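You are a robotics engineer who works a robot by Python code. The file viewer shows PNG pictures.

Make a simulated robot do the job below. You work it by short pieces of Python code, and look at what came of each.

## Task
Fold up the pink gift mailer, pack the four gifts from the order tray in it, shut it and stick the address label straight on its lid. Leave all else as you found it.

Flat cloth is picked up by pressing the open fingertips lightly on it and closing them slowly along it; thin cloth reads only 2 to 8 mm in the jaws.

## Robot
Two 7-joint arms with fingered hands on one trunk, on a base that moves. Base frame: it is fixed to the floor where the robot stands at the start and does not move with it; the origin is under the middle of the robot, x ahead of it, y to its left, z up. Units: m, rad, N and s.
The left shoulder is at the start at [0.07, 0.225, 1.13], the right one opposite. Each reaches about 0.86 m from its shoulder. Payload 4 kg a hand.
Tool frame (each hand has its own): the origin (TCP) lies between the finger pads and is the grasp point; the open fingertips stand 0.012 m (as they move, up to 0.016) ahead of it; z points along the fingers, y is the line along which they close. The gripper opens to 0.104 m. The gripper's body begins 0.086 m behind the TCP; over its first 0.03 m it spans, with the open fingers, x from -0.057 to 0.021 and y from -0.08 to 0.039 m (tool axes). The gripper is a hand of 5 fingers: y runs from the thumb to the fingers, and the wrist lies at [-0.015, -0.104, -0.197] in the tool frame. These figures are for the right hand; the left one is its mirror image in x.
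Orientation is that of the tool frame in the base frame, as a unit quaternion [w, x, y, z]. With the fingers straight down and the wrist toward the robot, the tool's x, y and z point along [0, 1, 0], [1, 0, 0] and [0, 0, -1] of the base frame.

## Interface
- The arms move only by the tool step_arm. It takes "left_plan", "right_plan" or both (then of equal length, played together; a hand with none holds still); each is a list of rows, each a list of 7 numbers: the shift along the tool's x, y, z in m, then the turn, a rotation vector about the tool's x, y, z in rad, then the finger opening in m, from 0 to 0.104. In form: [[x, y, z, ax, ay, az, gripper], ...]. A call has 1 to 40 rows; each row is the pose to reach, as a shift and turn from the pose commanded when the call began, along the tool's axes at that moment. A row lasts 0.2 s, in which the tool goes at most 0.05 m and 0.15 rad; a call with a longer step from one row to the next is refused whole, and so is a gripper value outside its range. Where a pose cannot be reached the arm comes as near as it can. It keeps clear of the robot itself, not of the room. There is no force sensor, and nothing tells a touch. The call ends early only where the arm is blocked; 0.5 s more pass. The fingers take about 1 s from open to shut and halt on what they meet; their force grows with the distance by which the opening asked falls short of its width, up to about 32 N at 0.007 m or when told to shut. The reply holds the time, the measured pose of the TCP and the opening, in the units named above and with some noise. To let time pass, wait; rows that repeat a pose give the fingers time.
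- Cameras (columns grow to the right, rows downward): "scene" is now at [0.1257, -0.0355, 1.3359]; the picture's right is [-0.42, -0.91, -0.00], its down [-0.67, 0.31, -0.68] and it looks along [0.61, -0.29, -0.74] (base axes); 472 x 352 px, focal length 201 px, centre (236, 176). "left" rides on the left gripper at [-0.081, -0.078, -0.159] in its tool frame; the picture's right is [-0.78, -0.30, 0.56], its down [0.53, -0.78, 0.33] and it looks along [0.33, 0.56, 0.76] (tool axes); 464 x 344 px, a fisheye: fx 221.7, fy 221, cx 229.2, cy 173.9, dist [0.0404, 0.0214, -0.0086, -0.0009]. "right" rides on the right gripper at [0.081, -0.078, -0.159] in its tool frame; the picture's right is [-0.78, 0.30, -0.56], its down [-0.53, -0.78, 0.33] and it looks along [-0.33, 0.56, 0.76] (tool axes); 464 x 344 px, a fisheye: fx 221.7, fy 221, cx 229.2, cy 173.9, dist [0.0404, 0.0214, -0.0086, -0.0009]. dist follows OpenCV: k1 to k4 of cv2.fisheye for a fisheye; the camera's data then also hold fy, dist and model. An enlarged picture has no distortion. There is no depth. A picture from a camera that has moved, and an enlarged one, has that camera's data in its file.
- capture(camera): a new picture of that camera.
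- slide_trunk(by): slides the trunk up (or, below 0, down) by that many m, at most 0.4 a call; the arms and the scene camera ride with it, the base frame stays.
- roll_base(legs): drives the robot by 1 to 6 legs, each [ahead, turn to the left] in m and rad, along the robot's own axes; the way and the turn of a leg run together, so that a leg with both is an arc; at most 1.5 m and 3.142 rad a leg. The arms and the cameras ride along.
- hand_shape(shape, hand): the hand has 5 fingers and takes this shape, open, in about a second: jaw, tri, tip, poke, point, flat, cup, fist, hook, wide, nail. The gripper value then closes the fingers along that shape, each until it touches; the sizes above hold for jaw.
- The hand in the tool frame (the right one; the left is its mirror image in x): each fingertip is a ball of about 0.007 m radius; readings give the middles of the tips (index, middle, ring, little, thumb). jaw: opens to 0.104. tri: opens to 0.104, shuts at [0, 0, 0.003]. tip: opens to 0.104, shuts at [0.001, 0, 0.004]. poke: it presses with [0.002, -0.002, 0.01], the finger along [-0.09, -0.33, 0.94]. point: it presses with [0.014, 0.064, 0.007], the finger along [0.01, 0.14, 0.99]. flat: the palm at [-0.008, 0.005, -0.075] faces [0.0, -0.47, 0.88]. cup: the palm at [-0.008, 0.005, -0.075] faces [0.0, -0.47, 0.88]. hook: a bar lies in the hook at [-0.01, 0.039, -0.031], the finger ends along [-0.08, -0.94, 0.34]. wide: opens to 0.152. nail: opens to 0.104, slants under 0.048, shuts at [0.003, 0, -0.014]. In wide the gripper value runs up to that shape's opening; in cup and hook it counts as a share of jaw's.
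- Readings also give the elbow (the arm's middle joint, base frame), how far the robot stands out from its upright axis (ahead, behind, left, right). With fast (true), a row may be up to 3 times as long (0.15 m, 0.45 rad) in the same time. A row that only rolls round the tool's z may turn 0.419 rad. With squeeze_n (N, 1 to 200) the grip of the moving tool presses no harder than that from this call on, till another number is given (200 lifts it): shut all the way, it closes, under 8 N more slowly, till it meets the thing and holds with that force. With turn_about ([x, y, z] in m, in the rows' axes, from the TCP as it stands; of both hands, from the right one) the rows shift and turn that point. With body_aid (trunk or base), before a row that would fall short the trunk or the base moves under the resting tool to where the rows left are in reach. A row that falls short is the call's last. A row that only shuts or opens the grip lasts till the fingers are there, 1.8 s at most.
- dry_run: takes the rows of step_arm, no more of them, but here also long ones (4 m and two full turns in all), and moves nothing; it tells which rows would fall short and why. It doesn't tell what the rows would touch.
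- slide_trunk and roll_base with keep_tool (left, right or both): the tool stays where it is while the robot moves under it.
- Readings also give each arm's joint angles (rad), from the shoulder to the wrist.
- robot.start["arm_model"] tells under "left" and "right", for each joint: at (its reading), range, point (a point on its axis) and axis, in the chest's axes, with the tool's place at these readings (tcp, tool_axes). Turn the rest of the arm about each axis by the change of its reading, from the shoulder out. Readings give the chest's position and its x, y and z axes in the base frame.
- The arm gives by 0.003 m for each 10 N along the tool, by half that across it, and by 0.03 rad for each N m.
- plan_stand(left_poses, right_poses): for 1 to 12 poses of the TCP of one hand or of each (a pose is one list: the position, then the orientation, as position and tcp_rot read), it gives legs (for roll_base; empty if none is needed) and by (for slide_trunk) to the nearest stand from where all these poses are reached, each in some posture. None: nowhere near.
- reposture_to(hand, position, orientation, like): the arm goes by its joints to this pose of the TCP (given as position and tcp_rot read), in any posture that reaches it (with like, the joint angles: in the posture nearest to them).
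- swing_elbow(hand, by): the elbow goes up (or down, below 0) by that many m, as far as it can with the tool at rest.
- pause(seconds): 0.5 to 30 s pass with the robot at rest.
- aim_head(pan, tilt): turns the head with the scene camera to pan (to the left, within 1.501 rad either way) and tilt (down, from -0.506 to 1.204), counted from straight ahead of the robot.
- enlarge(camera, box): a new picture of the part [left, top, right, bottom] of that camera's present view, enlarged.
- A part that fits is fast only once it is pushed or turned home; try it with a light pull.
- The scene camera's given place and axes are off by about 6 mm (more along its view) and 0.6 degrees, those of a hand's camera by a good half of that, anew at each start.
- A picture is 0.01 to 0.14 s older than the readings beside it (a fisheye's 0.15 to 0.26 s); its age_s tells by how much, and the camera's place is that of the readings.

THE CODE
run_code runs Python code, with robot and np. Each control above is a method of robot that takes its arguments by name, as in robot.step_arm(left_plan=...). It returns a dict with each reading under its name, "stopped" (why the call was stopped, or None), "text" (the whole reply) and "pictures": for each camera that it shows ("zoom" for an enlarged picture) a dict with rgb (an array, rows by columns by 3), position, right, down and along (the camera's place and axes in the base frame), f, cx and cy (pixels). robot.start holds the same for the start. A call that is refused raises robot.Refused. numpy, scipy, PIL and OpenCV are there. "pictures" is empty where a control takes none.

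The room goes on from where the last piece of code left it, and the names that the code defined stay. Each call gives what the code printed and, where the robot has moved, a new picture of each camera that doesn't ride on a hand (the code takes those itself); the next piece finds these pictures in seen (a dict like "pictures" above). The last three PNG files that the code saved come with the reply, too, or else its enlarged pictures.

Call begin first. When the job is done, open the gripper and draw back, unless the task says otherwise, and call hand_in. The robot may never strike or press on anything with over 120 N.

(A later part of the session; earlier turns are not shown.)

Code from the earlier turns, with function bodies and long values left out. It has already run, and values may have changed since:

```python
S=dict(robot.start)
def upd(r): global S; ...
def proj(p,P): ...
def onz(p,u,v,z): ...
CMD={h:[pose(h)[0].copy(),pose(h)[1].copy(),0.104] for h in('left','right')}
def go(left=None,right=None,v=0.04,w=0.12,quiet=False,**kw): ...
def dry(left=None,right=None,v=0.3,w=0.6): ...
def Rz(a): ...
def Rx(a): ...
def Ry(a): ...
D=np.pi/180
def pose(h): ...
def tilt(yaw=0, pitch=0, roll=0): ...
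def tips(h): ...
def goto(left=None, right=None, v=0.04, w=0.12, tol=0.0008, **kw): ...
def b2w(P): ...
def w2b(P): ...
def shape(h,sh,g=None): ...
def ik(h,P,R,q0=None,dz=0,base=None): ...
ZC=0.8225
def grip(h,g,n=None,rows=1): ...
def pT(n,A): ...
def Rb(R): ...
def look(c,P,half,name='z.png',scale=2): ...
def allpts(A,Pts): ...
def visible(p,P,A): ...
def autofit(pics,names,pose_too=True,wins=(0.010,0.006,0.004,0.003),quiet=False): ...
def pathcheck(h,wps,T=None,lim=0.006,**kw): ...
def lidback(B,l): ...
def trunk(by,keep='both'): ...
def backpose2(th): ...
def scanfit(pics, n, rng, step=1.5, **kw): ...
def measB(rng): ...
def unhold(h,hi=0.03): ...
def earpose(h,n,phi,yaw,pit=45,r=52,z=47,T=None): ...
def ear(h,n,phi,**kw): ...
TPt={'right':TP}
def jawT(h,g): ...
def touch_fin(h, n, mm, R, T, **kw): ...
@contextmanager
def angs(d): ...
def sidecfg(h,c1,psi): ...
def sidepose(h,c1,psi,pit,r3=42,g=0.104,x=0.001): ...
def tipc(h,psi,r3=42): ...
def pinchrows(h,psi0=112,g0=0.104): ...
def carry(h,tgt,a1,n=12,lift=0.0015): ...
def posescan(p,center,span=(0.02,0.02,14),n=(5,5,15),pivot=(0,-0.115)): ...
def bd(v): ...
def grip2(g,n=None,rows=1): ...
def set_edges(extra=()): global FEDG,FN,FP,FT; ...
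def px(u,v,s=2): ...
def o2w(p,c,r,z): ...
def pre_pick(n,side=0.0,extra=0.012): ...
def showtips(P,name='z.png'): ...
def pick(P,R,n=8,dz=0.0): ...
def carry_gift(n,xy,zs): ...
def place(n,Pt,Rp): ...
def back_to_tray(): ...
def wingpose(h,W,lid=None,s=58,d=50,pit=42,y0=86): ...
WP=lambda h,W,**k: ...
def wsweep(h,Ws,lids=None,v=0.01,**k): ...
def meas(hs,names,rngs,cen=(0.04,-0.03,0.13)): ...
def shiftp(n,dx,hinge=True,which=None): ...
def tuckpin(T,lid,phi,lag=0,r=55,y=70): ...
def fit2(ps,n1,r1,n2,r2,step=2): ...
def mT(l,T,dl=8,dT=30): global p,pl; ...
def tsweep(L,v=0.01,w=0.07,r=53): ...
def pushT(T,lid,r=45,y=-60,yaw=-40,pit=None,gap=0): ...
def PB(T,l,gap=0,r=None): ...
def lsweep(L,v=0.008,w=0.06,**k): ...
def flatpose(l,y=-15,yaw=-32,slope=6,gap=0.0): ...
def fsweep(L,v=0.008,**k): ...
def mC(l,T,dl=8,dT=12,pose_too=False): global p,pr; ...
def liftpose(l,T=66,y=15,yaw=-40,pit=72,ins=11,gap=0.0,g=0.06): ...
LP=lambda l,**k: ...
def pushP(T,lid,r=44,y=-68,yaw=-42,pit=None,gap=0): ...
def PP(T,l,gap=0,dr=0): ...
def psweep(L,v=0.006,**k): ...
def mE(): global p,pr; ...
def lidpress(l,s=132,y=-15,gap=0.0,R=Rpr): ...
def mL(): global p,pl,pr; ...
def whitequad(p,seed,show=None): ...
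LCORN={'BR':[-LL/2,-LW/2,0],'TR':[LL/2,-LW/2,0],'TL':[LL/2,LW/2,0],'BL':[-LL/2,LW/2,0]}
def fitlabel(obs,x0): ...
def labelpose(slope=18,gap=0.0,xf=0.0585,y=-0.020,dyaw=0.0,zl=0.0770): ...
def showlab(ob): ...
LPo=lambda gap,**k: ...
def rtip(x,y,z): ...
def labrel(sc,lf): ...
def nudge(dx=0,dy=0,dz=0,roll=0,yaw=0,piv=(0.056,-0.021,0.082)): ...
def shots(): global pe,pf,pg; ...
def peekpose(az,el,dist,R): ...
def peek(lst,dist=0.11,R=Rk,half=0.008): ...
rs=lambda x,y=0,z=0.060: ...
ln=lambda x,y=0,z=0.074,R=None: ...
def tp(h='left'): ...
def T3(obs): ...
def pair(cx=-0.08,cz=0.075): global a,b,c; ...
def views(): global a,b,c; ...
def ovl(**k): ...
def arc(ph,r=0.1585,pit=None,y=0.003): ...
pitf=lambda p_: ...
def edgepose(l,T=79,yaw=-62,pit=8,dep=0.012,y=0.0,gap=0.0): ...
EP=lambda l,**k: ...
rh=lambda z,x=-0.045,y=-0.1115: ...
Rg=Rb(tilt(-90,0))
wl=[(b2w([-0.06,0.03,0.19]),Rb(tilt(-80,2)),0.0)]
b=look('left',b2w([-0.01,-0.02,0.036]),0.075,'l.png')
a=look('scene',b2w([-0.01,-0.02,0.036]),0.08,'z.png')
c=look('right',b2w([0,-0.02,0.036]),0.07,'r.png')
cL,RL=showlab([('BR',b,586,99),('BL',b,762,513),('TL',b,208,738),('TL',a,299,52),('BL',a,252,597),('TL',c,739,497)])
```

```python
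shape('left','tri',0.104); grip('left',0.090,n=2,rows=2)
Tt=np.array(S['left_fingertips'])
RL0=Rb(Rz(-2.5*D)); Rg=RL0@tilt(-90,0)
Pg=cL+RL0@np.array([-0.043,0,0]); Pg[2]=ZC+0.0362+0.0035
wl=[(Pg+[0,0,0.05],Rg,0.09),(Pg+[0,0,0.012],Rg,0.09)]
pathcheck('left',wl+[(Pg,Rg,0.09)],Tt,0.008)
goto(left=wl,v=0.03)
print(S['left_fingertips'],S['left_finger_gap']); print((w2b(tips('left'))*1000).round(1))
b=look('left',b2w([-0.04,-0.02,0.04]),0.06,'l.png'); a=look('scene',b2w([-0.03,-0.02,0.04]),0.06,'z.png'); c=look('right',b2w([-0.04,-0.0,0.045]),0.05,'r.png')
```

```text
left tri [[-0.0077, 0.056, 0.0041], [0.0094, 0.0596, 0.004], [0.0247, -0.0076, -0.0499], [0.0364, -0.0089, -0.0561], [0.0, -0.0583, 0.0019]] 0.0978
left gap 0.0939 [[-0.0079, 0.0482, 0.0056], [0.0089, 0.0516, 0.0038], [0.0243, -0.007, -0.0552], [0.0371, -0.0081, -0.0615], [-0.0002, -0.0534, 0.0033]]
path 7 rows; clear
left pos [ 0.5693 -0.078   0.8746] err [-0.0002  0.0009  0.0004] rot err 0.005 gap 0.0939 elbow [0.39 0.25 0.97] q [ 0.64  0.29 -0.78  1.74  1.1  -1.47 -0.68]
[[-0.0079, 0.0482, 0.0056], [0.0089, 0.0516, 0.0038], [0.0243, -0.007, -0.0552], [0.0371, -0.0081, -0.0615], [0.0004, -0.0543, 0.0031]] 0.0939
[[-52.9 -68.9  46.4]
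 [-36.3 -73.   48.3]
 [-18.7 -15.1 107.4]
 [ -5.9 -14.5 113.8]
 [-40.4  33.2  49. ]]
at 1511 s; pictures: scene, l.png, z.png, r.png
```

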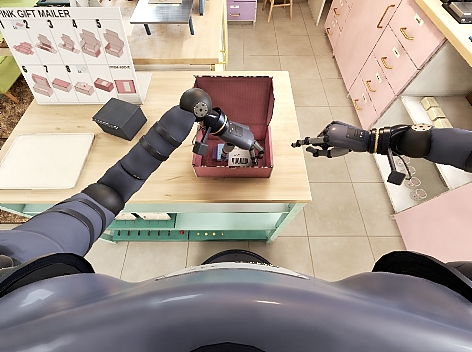

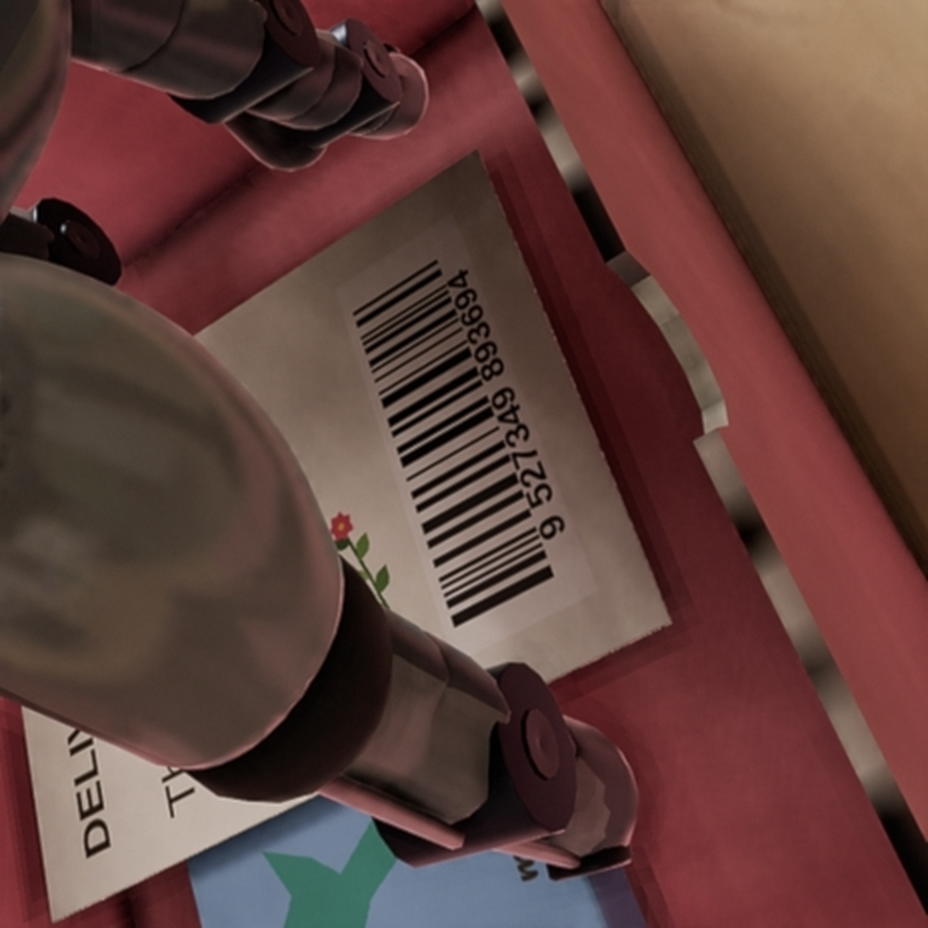

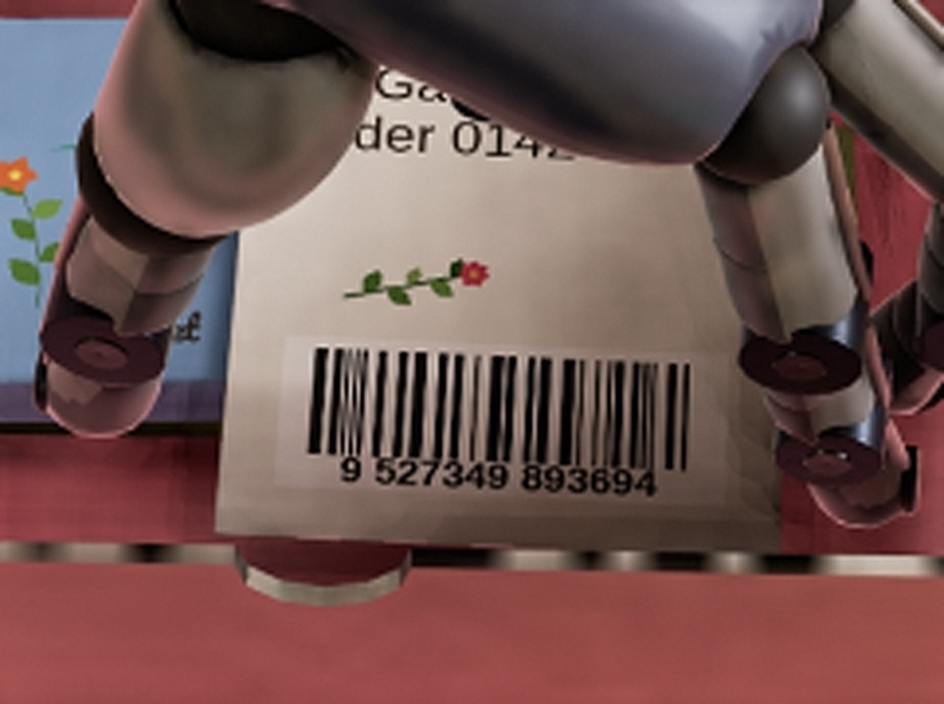

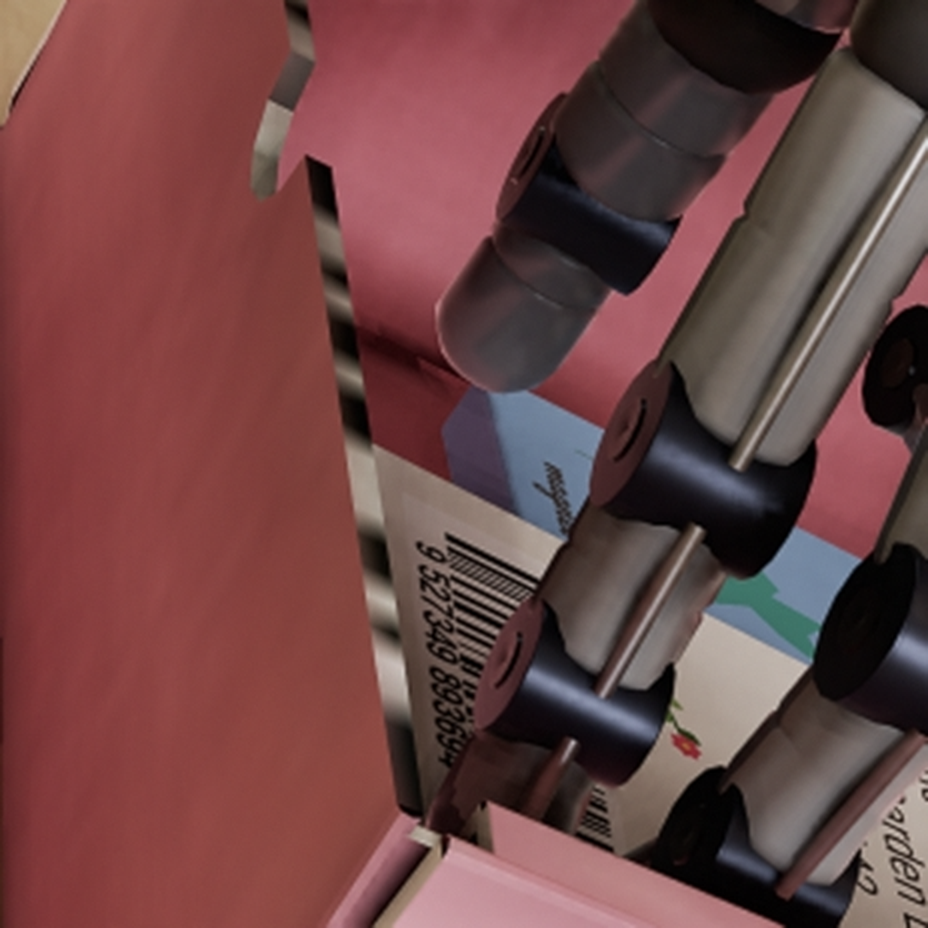

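```python
th=T3([(b,(570,792)),(c,(505,326))]); T3([(b,(570,792)),(c,(505,326)),(a,(102,382))])
ix=T3([(b,(383,94)),(a,(862,478))])
fl=T3([(b,(342,526)),(c,(686,745))]); T3([(b,(342,526)),(c,(686,745)),(a,(474,274))]); T3([(b,(342,526)),(a,(474,274))])
for uv in [(478,151),(671,623),(55,922)]: print((w2b(onz(b,*px(*uv),ZC+0.0362))*1000).round(1))
for k in(0,1,4): print(proj(b,tips('left')[k])*2,proj(a,tips('left')[k])*2,proj(c,tips('left')[k])*2)
```

```text
[-39.7  29.8  51. ] [0.0015, 0.0015]
[-39.9  30.4  50.7] [0.0012, 0.002, 0.0011]
[-53.3 -68.9  48.2] [0.0001, 0.0001]
[-13.2 -18.7  36.5] [0.0015, 0.0015]
[-13.4 -18.4  36.3] [0.0012, 0.0019, 0.0007]
[-14.9 -18.   37. ] [0.0003, 0.0003]
[-59.  -58.3  36.2]
[-55.6  15.9  36.2]
[55.2 10.9 36.2]
[[387.751   98.8454]] [[860.9617 480.8751]] [[461.6088 834.2333]]
[[293.1257 135.4543]] [[888.5488 365.852 ]] [[623.2635 908.147 ]]
[[581.8451 822.0475]] [[ 86.6727 384.8528]] [[473.957  317.9131]]
at 1511 s; pictures: none, as the robot has not moved
```

```python
go(left=(CMD['left'][0]+bd([0,-0.002,-0.0125]),),v=0.008,quiet=True); print((w2b(tips('left'))*1000).round(1))
grip('left',0.0,n=2,rows=1); upd(robot.pause(seconds=1.0)); print(S['left_finger_gap']); print((w2b(tips('left'))*1000).round(1))
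b=look('left',b2w([-0.03,-0.02,0.04]),0.065,'l.png'); a=look('scene',b2w([-0.03,-0.02,0.04]),0.06,'z.png'); c=look('right',b2w([-0.04,-0.0,0.045]),0.05,'r.png')
```

```text
[[-52.4 -69.7  34.3]
 [-35.7 -73.8  36.2]
 [-18.2 -15.9  95.3]
 [ -5.4 -15.4 101.7]
 [-39.9  32.3  36.9]]
left gap 0.0737 [[-0.0092, 0.054, 0.0038], [0.0082, 0.034, 0.0038], [0.0243, -0.007, -0.0552], [0.0371, -0.0081, -0.0615], [-0.0005, -0.0412, 0.0033]]
0.0719
[[-53.4 -76.6  35.8]
 [-34.9 -54.6  36.6]
 [-16.9 -17.   99.7]
 [ -6.5 -15.8 104.2]
 [-41.1  19.3  37. ]]
at 1514 s; pictures: scene, l.png, z.png, r.png
```

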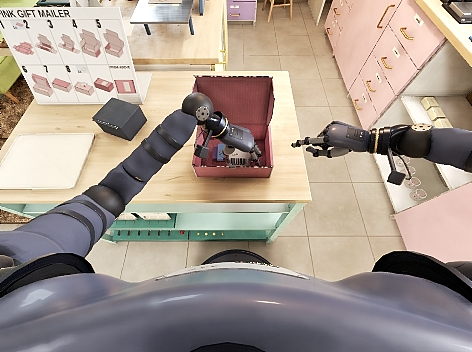

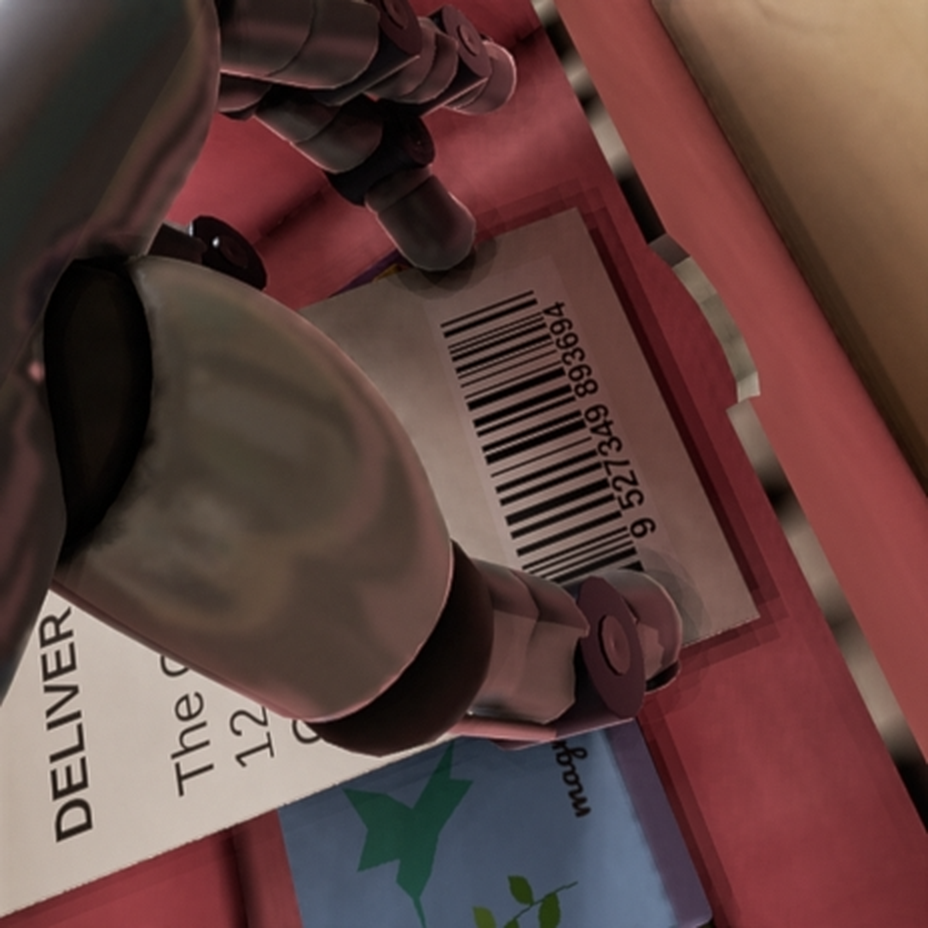

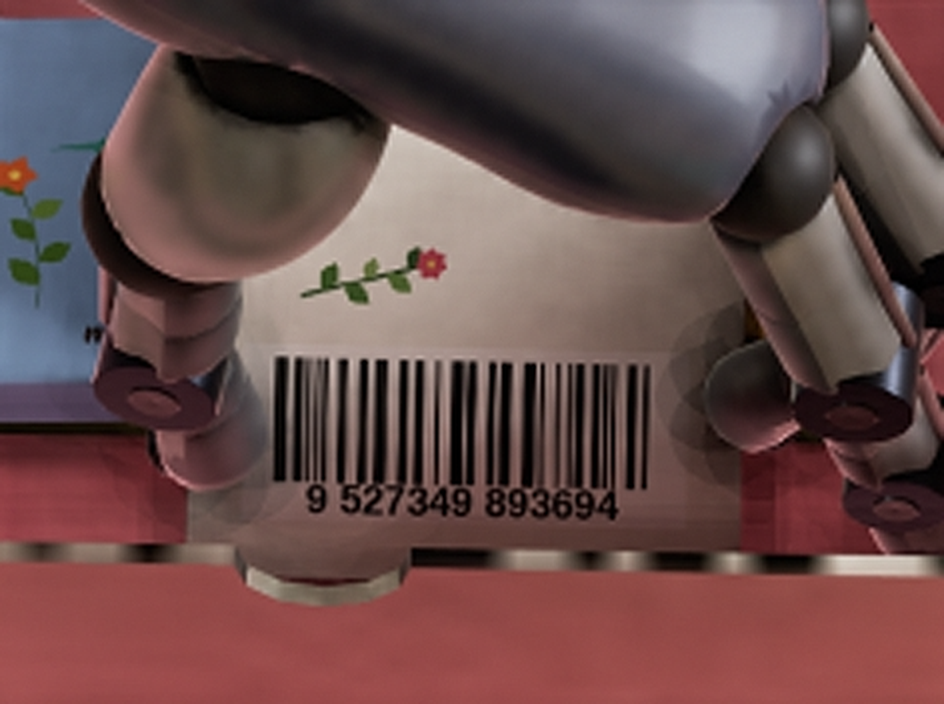

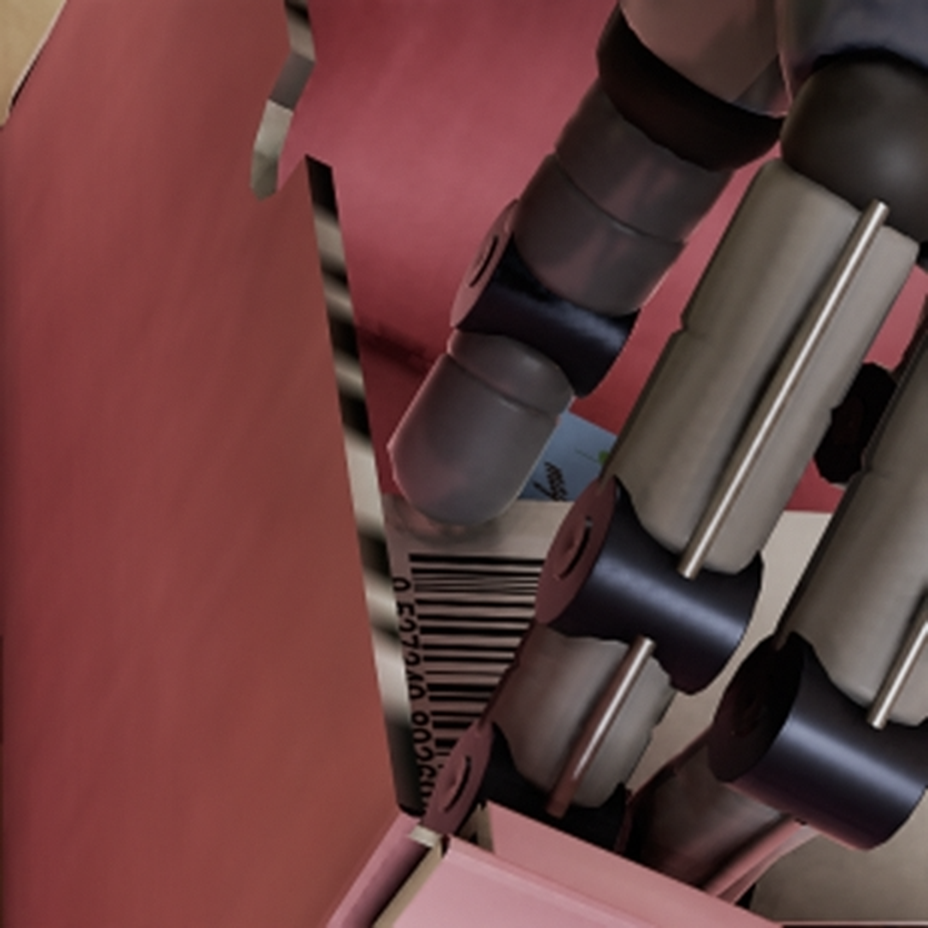

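```python
T3([(b,(630,626)),(c,(457,462))]); T3([(b,(630,626)),(c,(457,462)),(a,(213,436))])
T3([(b,(428,224)),(a,(760,395))]); 
print('barcode corners')
T3([(b,(441,322)),(a,(650,365))]); T3([(b,(534,292)),(a,(647,488))]); T3([(c,(410,555)),(a,(274,356))])
print(S['left_fingertips'],S['left_finger_gap']); print(S['text'])
```

```text
[-40.   17.2  38.4] [0.0014, 0.0014]
[-40.4  17.1  38.1] [0.001, 0.0018, 0.0009]
[-34.2 -56.6  38.4] [0.0004, 0.0004]
barcode corners
[-26.9 -42.   33.5] [0.0, 0.0]
[-41.1 -41.8  24.3] [0.0001, 0.0001]
[-33.8   9.6  32.6] [0.0072, 0.0072]
[[-0.0088, 0.0552, 0.0044], [0.0088, 0.0324, 0.0037], [0.0255, -0.0059, -0.0593], [0.0358, -0.0076, -0.0638], [-0.0005, -0.0412, 0.0033]] 0.0719
clock: 1514.3
left_position: [0.5133, -0.2601, 0.8628]
left_tcp_rot: [0.0, 0.981, -0.195, 0.002]
left_finger_gap: 0.0719
left_shape: tri
left_fingertips: [[-0.0088, 0.0552, 0.0044], [0.0088, 0.0324, 0.0037], [0.0255, -0.0059, -0.0593], [0.0358, -0.0076, -0.0638], [-0.0005, -0.0412, 0.0033]]
left_joint angles: [0.625, 0.288, -0.796, 1.717, 1.094, -1.442, -0.703]
left_elbow: [0.4521, 0.1023, 0.9668]
right_position: [0.4332, -0.4471, 0.9236]
right_tcp_rot: [0.08, 0.35, 0.909, 0.212]
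right_finger_gap: 0.0959
right_shape: point
right_fingertips: [[0.0135, 0.0616, -0.0001], [-0.0099, -0.0063, -0.0572], [-0.0244, -0.0101, -0.0629], [-0.0377, -0.01, -0.0666], [0.0168, 0.0304, -0.0269]]
right_joint angles: [1.695, 1.356, -2.258, 1.984, -0.213, 0.433, 1.325]
right_elbow: [0.0662, -0.665, 1.213]
trunk travel left (down, up): [-0.711, 0.229]
robot x, y, heading: [0.0941, -0.0984, -0.333]
stands out: [0.52, 0.27, 0.378, 0.616]
chest position: [0.0962, -0.0981, 1.2149]
chest axes: [[0.9456, -0.3254, -0.0001], [0.3254, 0.9456, 0.0001], [0.0001, -0.0002, 1.0]]
head pan, tilt: [0.0, 1.098]
at 1514 s; pictures: none, as the robot has not moved
```

```python
go(left=(CMD['left'][0]+[0,0,0.012],),v=0.004,quiet=True)
print(S['left_finger_gap'])
b=look('left',b2w([-0.03,-0.02,0.04]),0.065,'l.png'); a=look('scene',b2w([-0.02,-0.02,0.04]),0.07,'z.png'); c=look('right',b2w([-0.02,-0.0,0.045]),0.06,'r.png')
print(S['left_fingertips'])
```

```text
0.0719
[[-0.0088, 0.0552, 0.0044], [0.0088, 0.0324, 0.0037], [0.0255, -0.0059, -0.0593], [0.0358, -0.0076, -0.0638], [-0.0005, -0.0412, 0.0033]]
at 1515 s; pictures: scene, l.png, z.png, r.png
```

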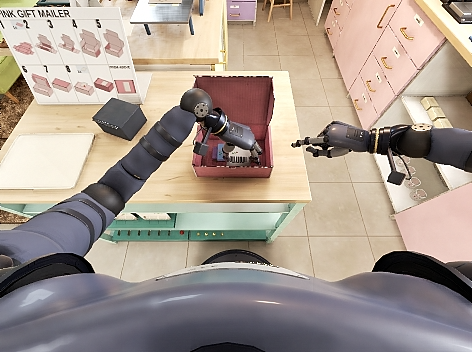

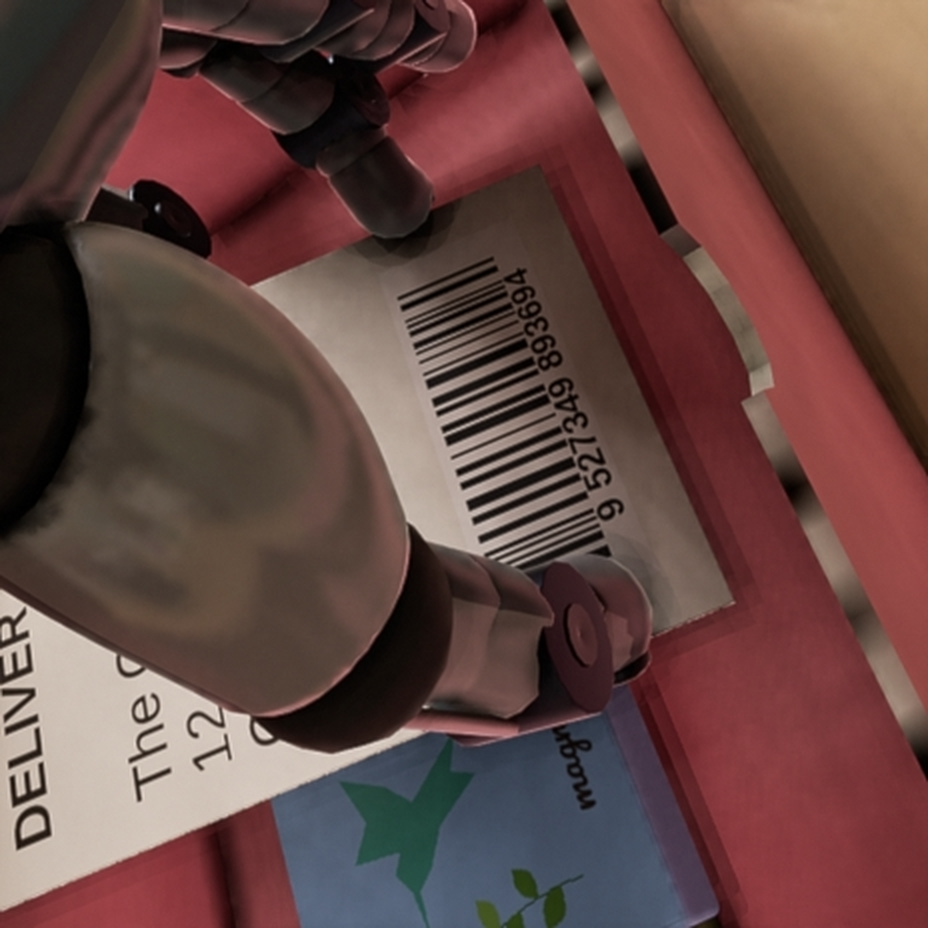

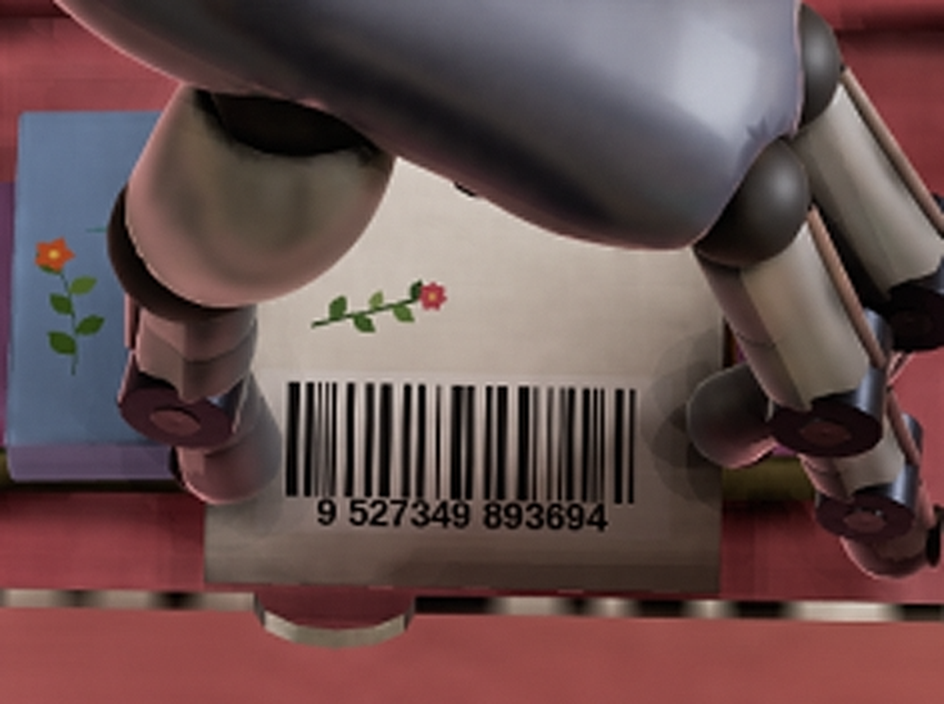

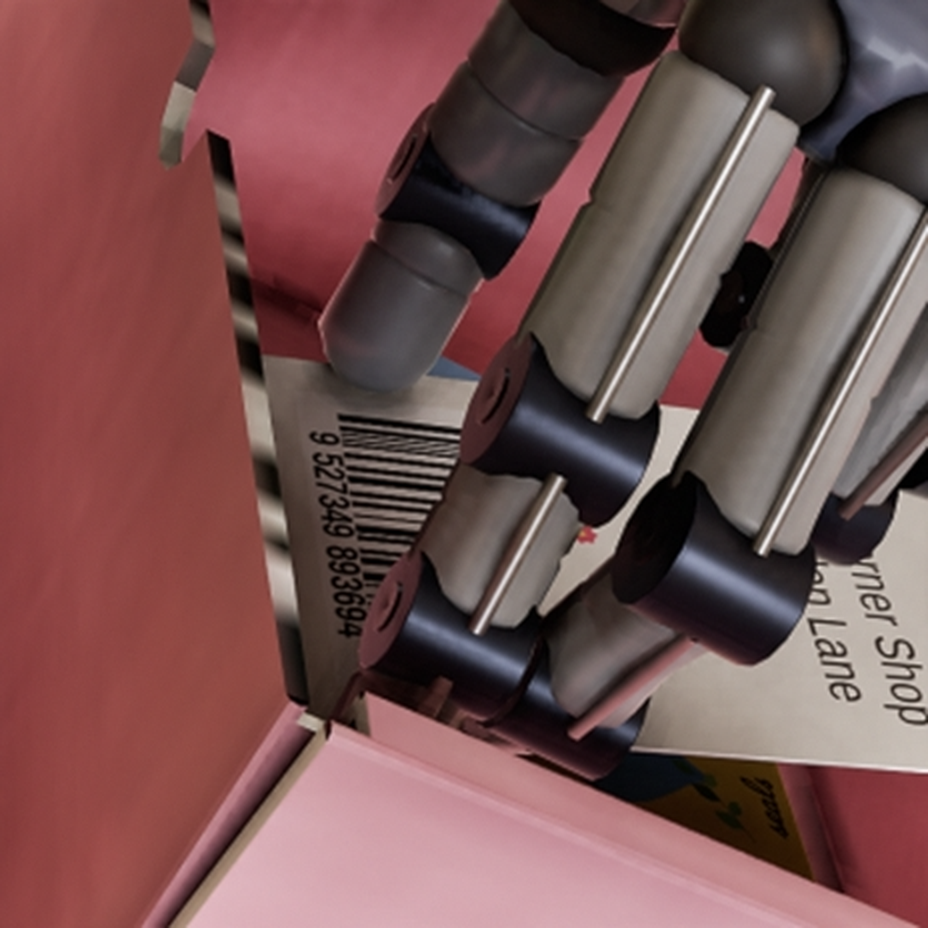

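```python
go(left=(CMD['left'][0]+[0,0,0.035],),v=0.015,quiet=True)
c=look('right',b2w([-0.02,-0.0,0.085]),0.06,'z.png')
go(left=(CMD['left'][0]+[0,0,0.04],),v=0.02,quiet=True)
print(S['left_finger_gap'],S['left_fingertips'])
b=look('left',b2w([-0.02,-0.02,0.125]),0.075,'l.png'); c=look('right',b2w([-0.01,-0.02,0.13]),0.07,'r.png')
```

```text
0.0719 [[-0.0088, 0.0552, 0.0044], [0.0088, 0.0324, 0.0037], [0.0255, -0.0059, -0.0593], [0.0358, -0.0076, -0.0638], [-0.0005, -0.0412, 0.0033]]
at 1517 s; pictures: scene, z.png, l.png, r.png
```

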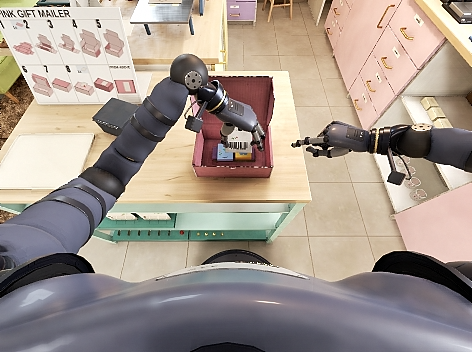

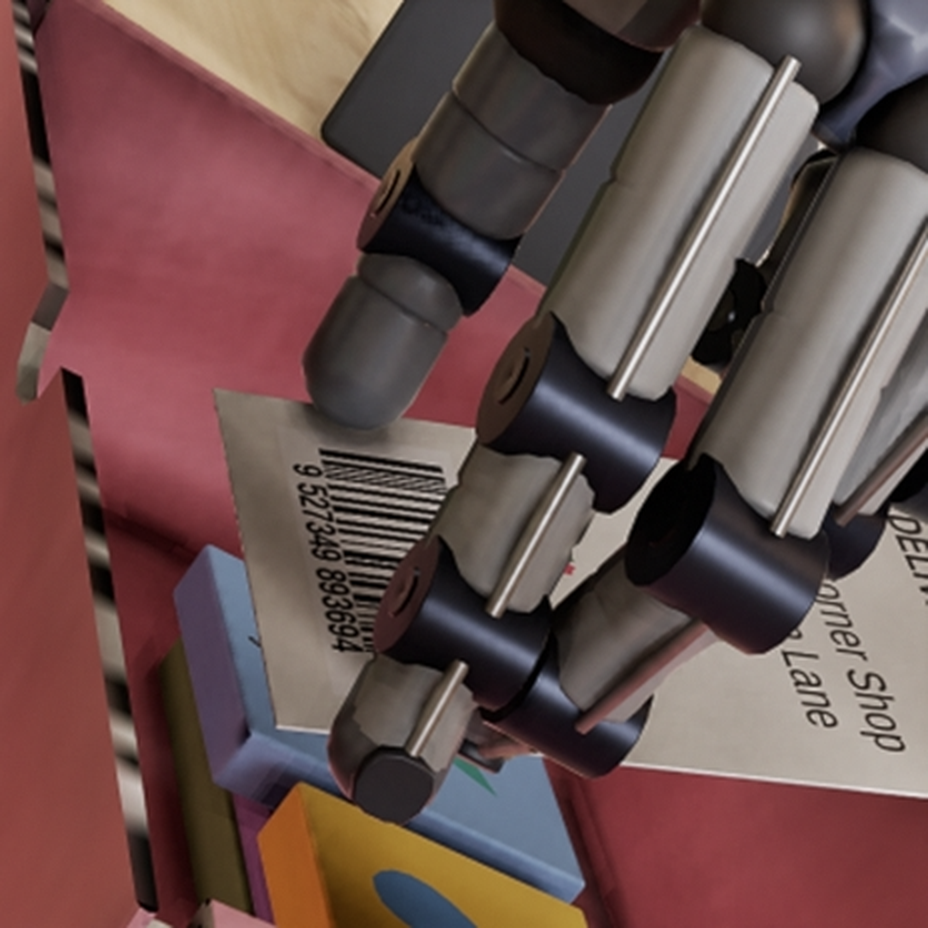

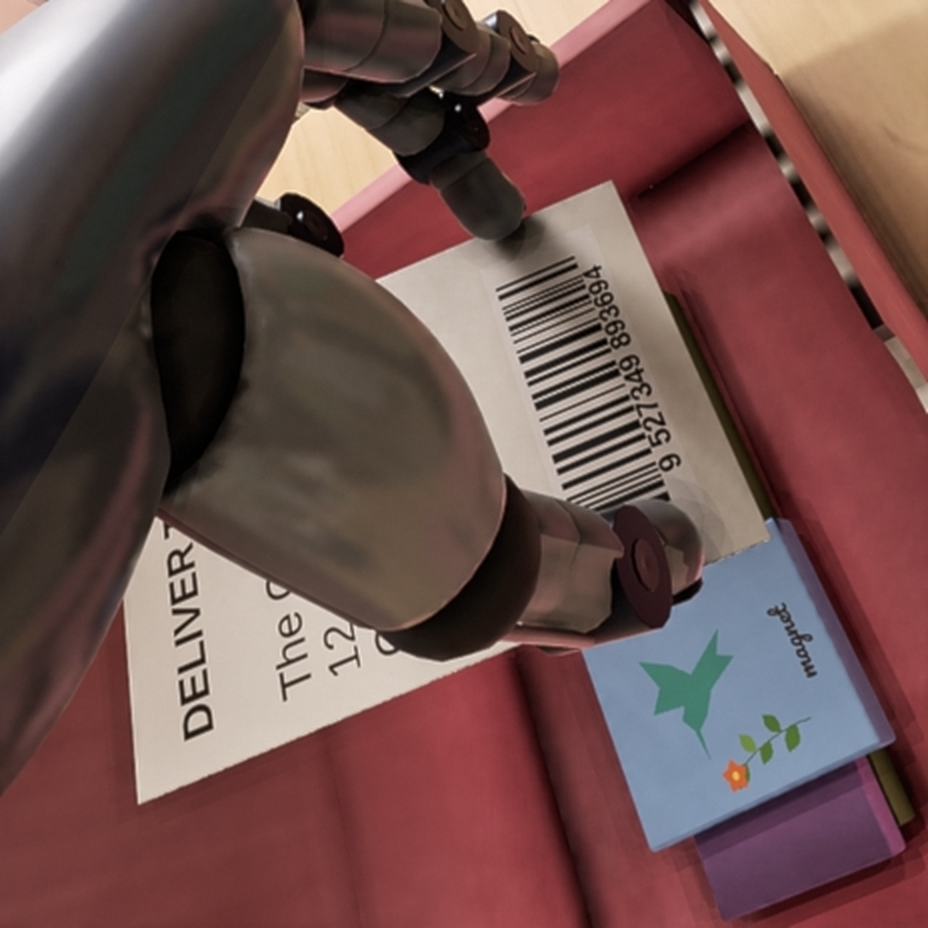

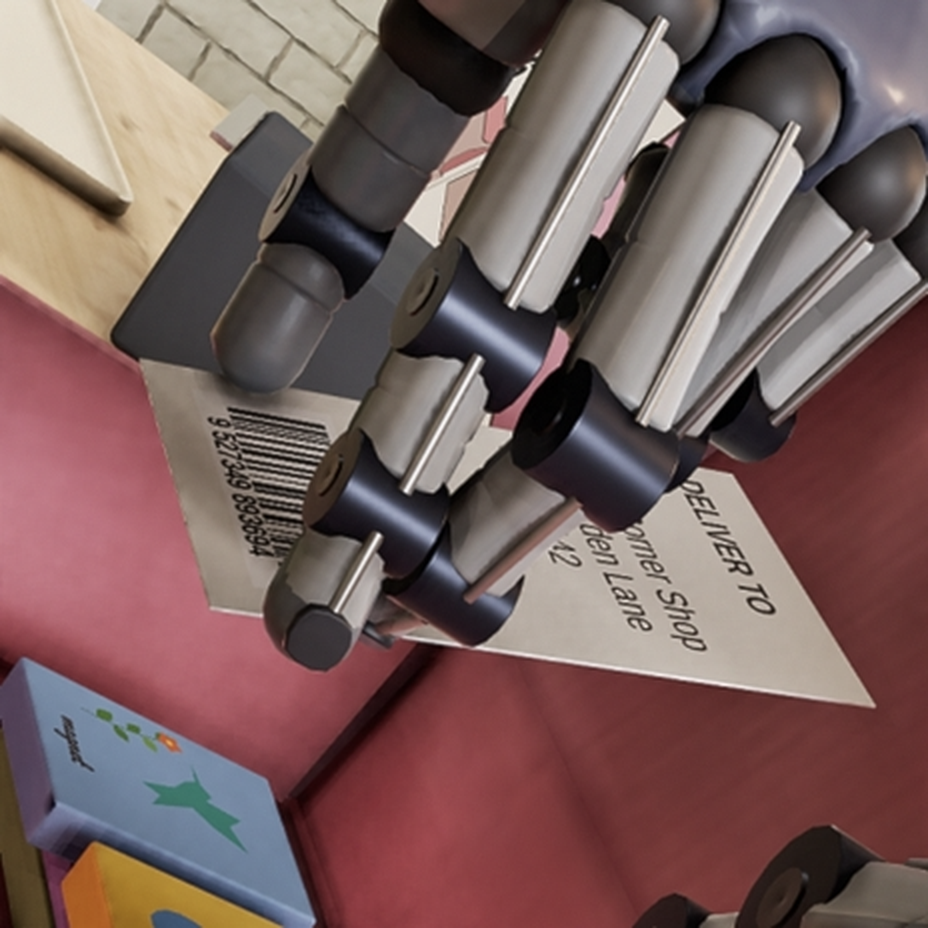

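```python
cH,RH=showlab([('BR',b,611,181),('BL',b,771,540),('TL',b,140,803),('BL',c,139,361),('BR',c,210,608),('TR',c,875,708)])
P,R=pose('left'); cT=R.T@(cH-P); RT=R.T@RH; print(cT,RT.round(3))
print('tips in label frame',((tips('left')-cH)@RH*1000).round(1))
T3([(b,(655,547)),(c,(262,345))])
wl=[(CMD['left'][0]+bd([-0.03,0,0.02]),),(CMD['left'][0]+bd([-0.02,0.23,0.02]),)]
dry(left=wl)
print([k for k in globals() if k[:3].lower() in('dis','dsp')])
```

```text
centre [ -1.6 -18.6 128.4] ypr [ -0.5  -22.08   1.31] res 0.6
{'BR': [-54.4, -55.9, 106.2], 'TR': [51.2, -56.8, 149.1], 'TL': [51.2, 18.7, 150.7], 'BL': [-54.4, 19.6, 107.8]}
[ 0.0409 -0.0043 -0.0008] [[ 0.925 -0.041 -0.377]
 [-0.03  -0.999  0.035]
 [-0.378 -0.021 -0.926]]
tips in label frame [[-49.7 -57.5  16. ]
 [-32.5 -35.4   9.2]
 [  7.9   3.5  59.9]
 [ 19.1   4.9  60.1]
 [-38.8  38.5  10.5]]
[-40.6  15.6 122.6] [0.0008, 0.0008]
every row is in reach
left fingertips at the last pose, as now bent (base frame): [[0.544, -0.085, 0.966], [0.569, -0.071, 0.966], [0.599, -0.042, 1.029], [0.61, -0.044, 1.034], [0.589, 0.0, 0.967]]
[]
at 1517 s; pictures: scene
```

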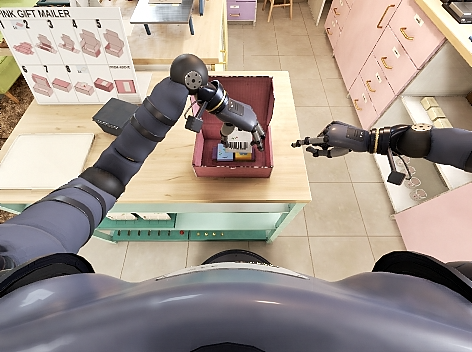

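```python
wl=[(CMD['left'][0]+bd([-0.03,0,0.02]),),(CMD['left'][0]+bd([-0.0,0.26,0.02]),)]
go(left=wl,v=0.04); print(S['left_finger_gap'])
DC=np.array([0.76,0.355,0.895])
b=look('left',DC,0.11,'l.png'); a=look('scene',DC,0.13,'z.png'); c=look('right',DC,0.13,'r.png')
```

```text
left pos [0.5764 0.1802 0.9685] err [ 0.0018  0.0012 -0.0002] rot err 0.003 gap 0.0718 elbow [0.34 0.39 1.03] q [ 0.59  0.79 -0.33  1.82  1.59 -1.74 -0.96]
0.0718
at 1520 s; pictures: scene, l.png, z.png, r.png
```

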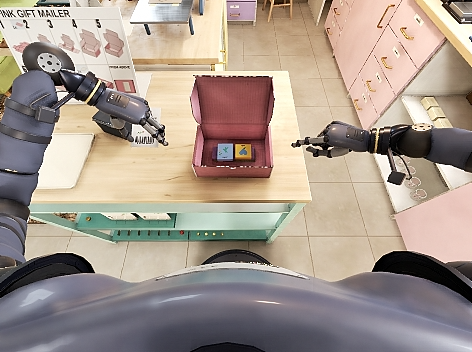

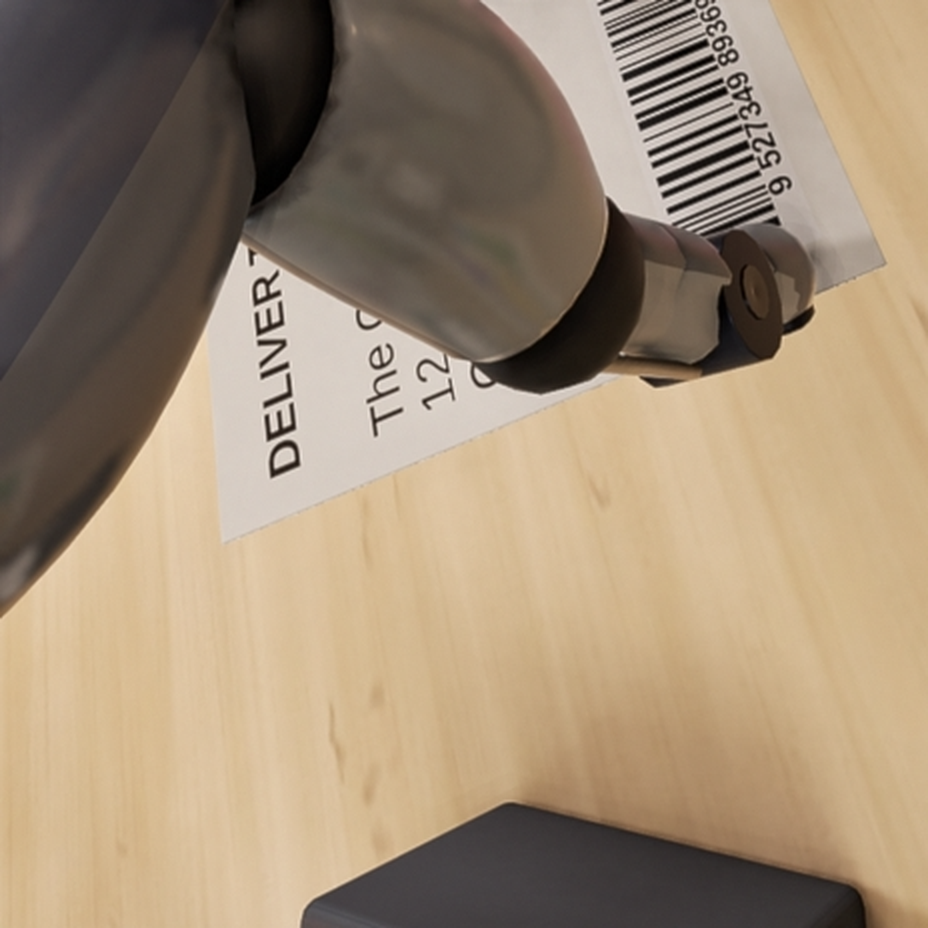

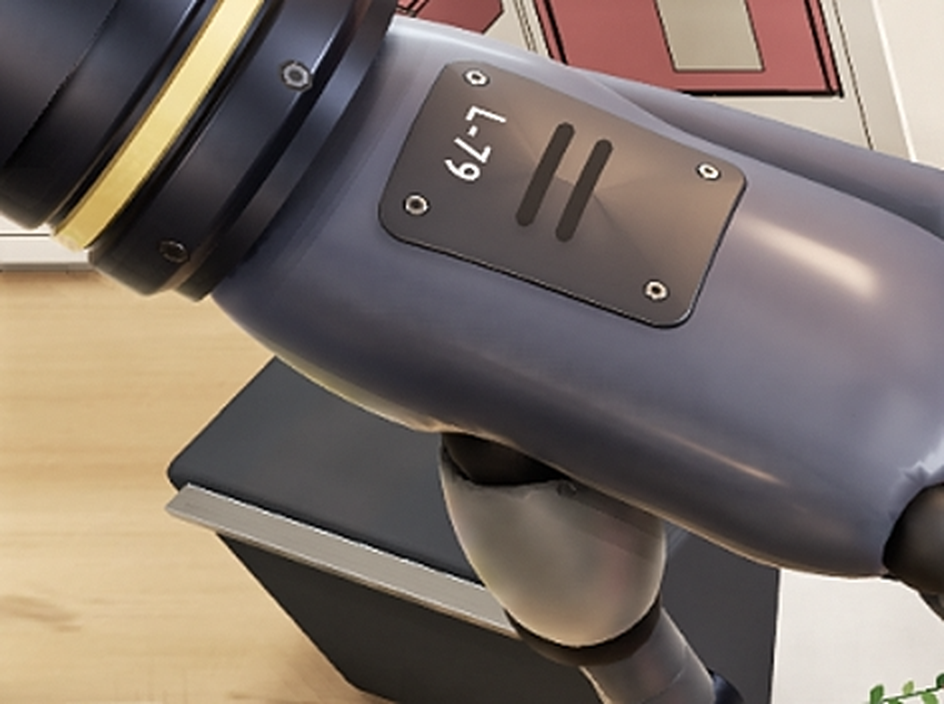

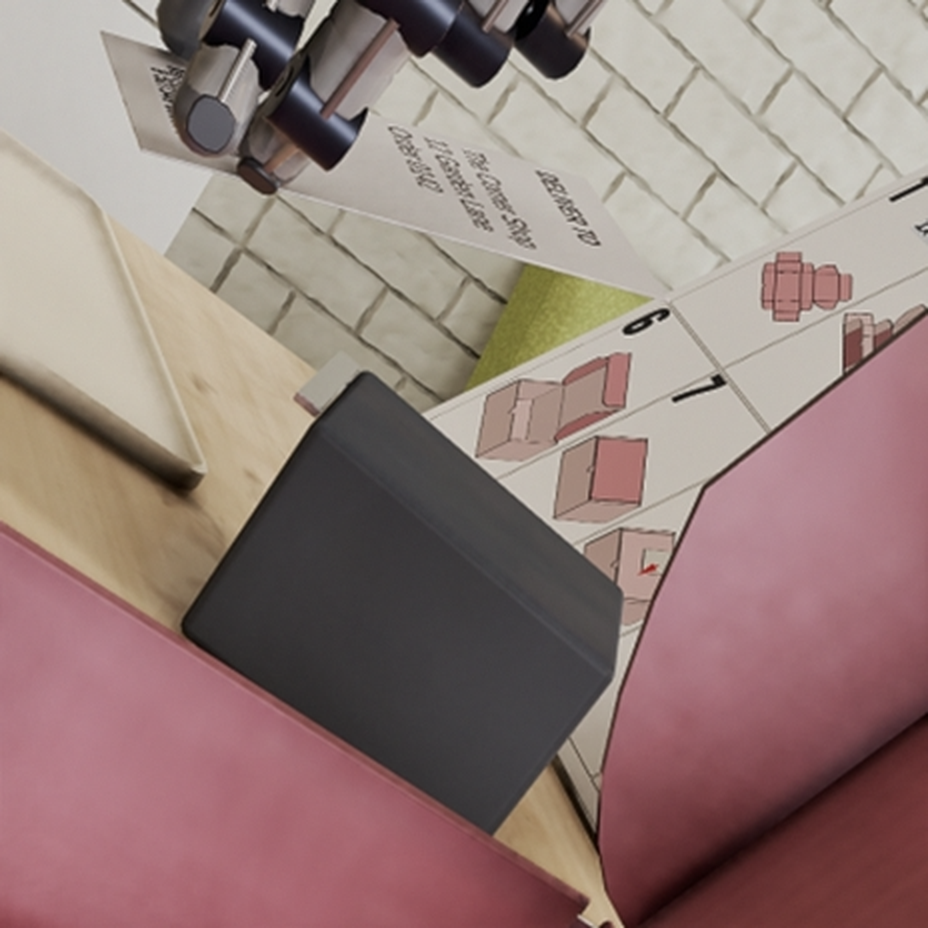

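```python
def labpose(c_,yaw,slope=0,roll=0):
    Rl=Rz(yaw*D)@Ry(slope*D)@Rx(roll*D); R=Rl@RT.T; return np.array(c_)-R@cT,R
P,R=labpose([0.64,0.22,0.975],55)
r=ik('left',P,R); print(r[0].round(2),r[1:3]); dry(left=(P,R))
go(left=(P,R),v=0.04,w=0.1); print(S['left_finger_gap'])
b=look('left',DC-[0.02,0.04,0],0.12,'l.png'); a=look('scene',DC,0.13,'z.png'); c=look('right',DC+[-0.04,-0.04,0.02],0.13,'r.png')
```

```text
[ 0.48  0.76 -0.13  1.81  1.41 -1.53 -0.07] (np.float64(2.8709194992921633e-06), 2.9921742145294394e-05)
every row is in reach
left fingertips at the last pose, as now bent (base frame): [[0.671, -0.074, 0.993], [0.672, -0.046, 0.985], [0.681, 0.008, 1.036], [0.69, 0.017, 1.037], [0.624, 0.01, 0.987]]
left pos [0.6218 0.1892 0.9914] err [0.0016 0.0021 0.0016] rot err 0.005 gap 0.0718 elbow [0.32 0.4  1.02] q [ 0.48  0.8  -0.16  1.81  1.44 -1.48 -0.08]
0.0718
at 1522 s; pictures: scene, l.png, z.png, r.png
```

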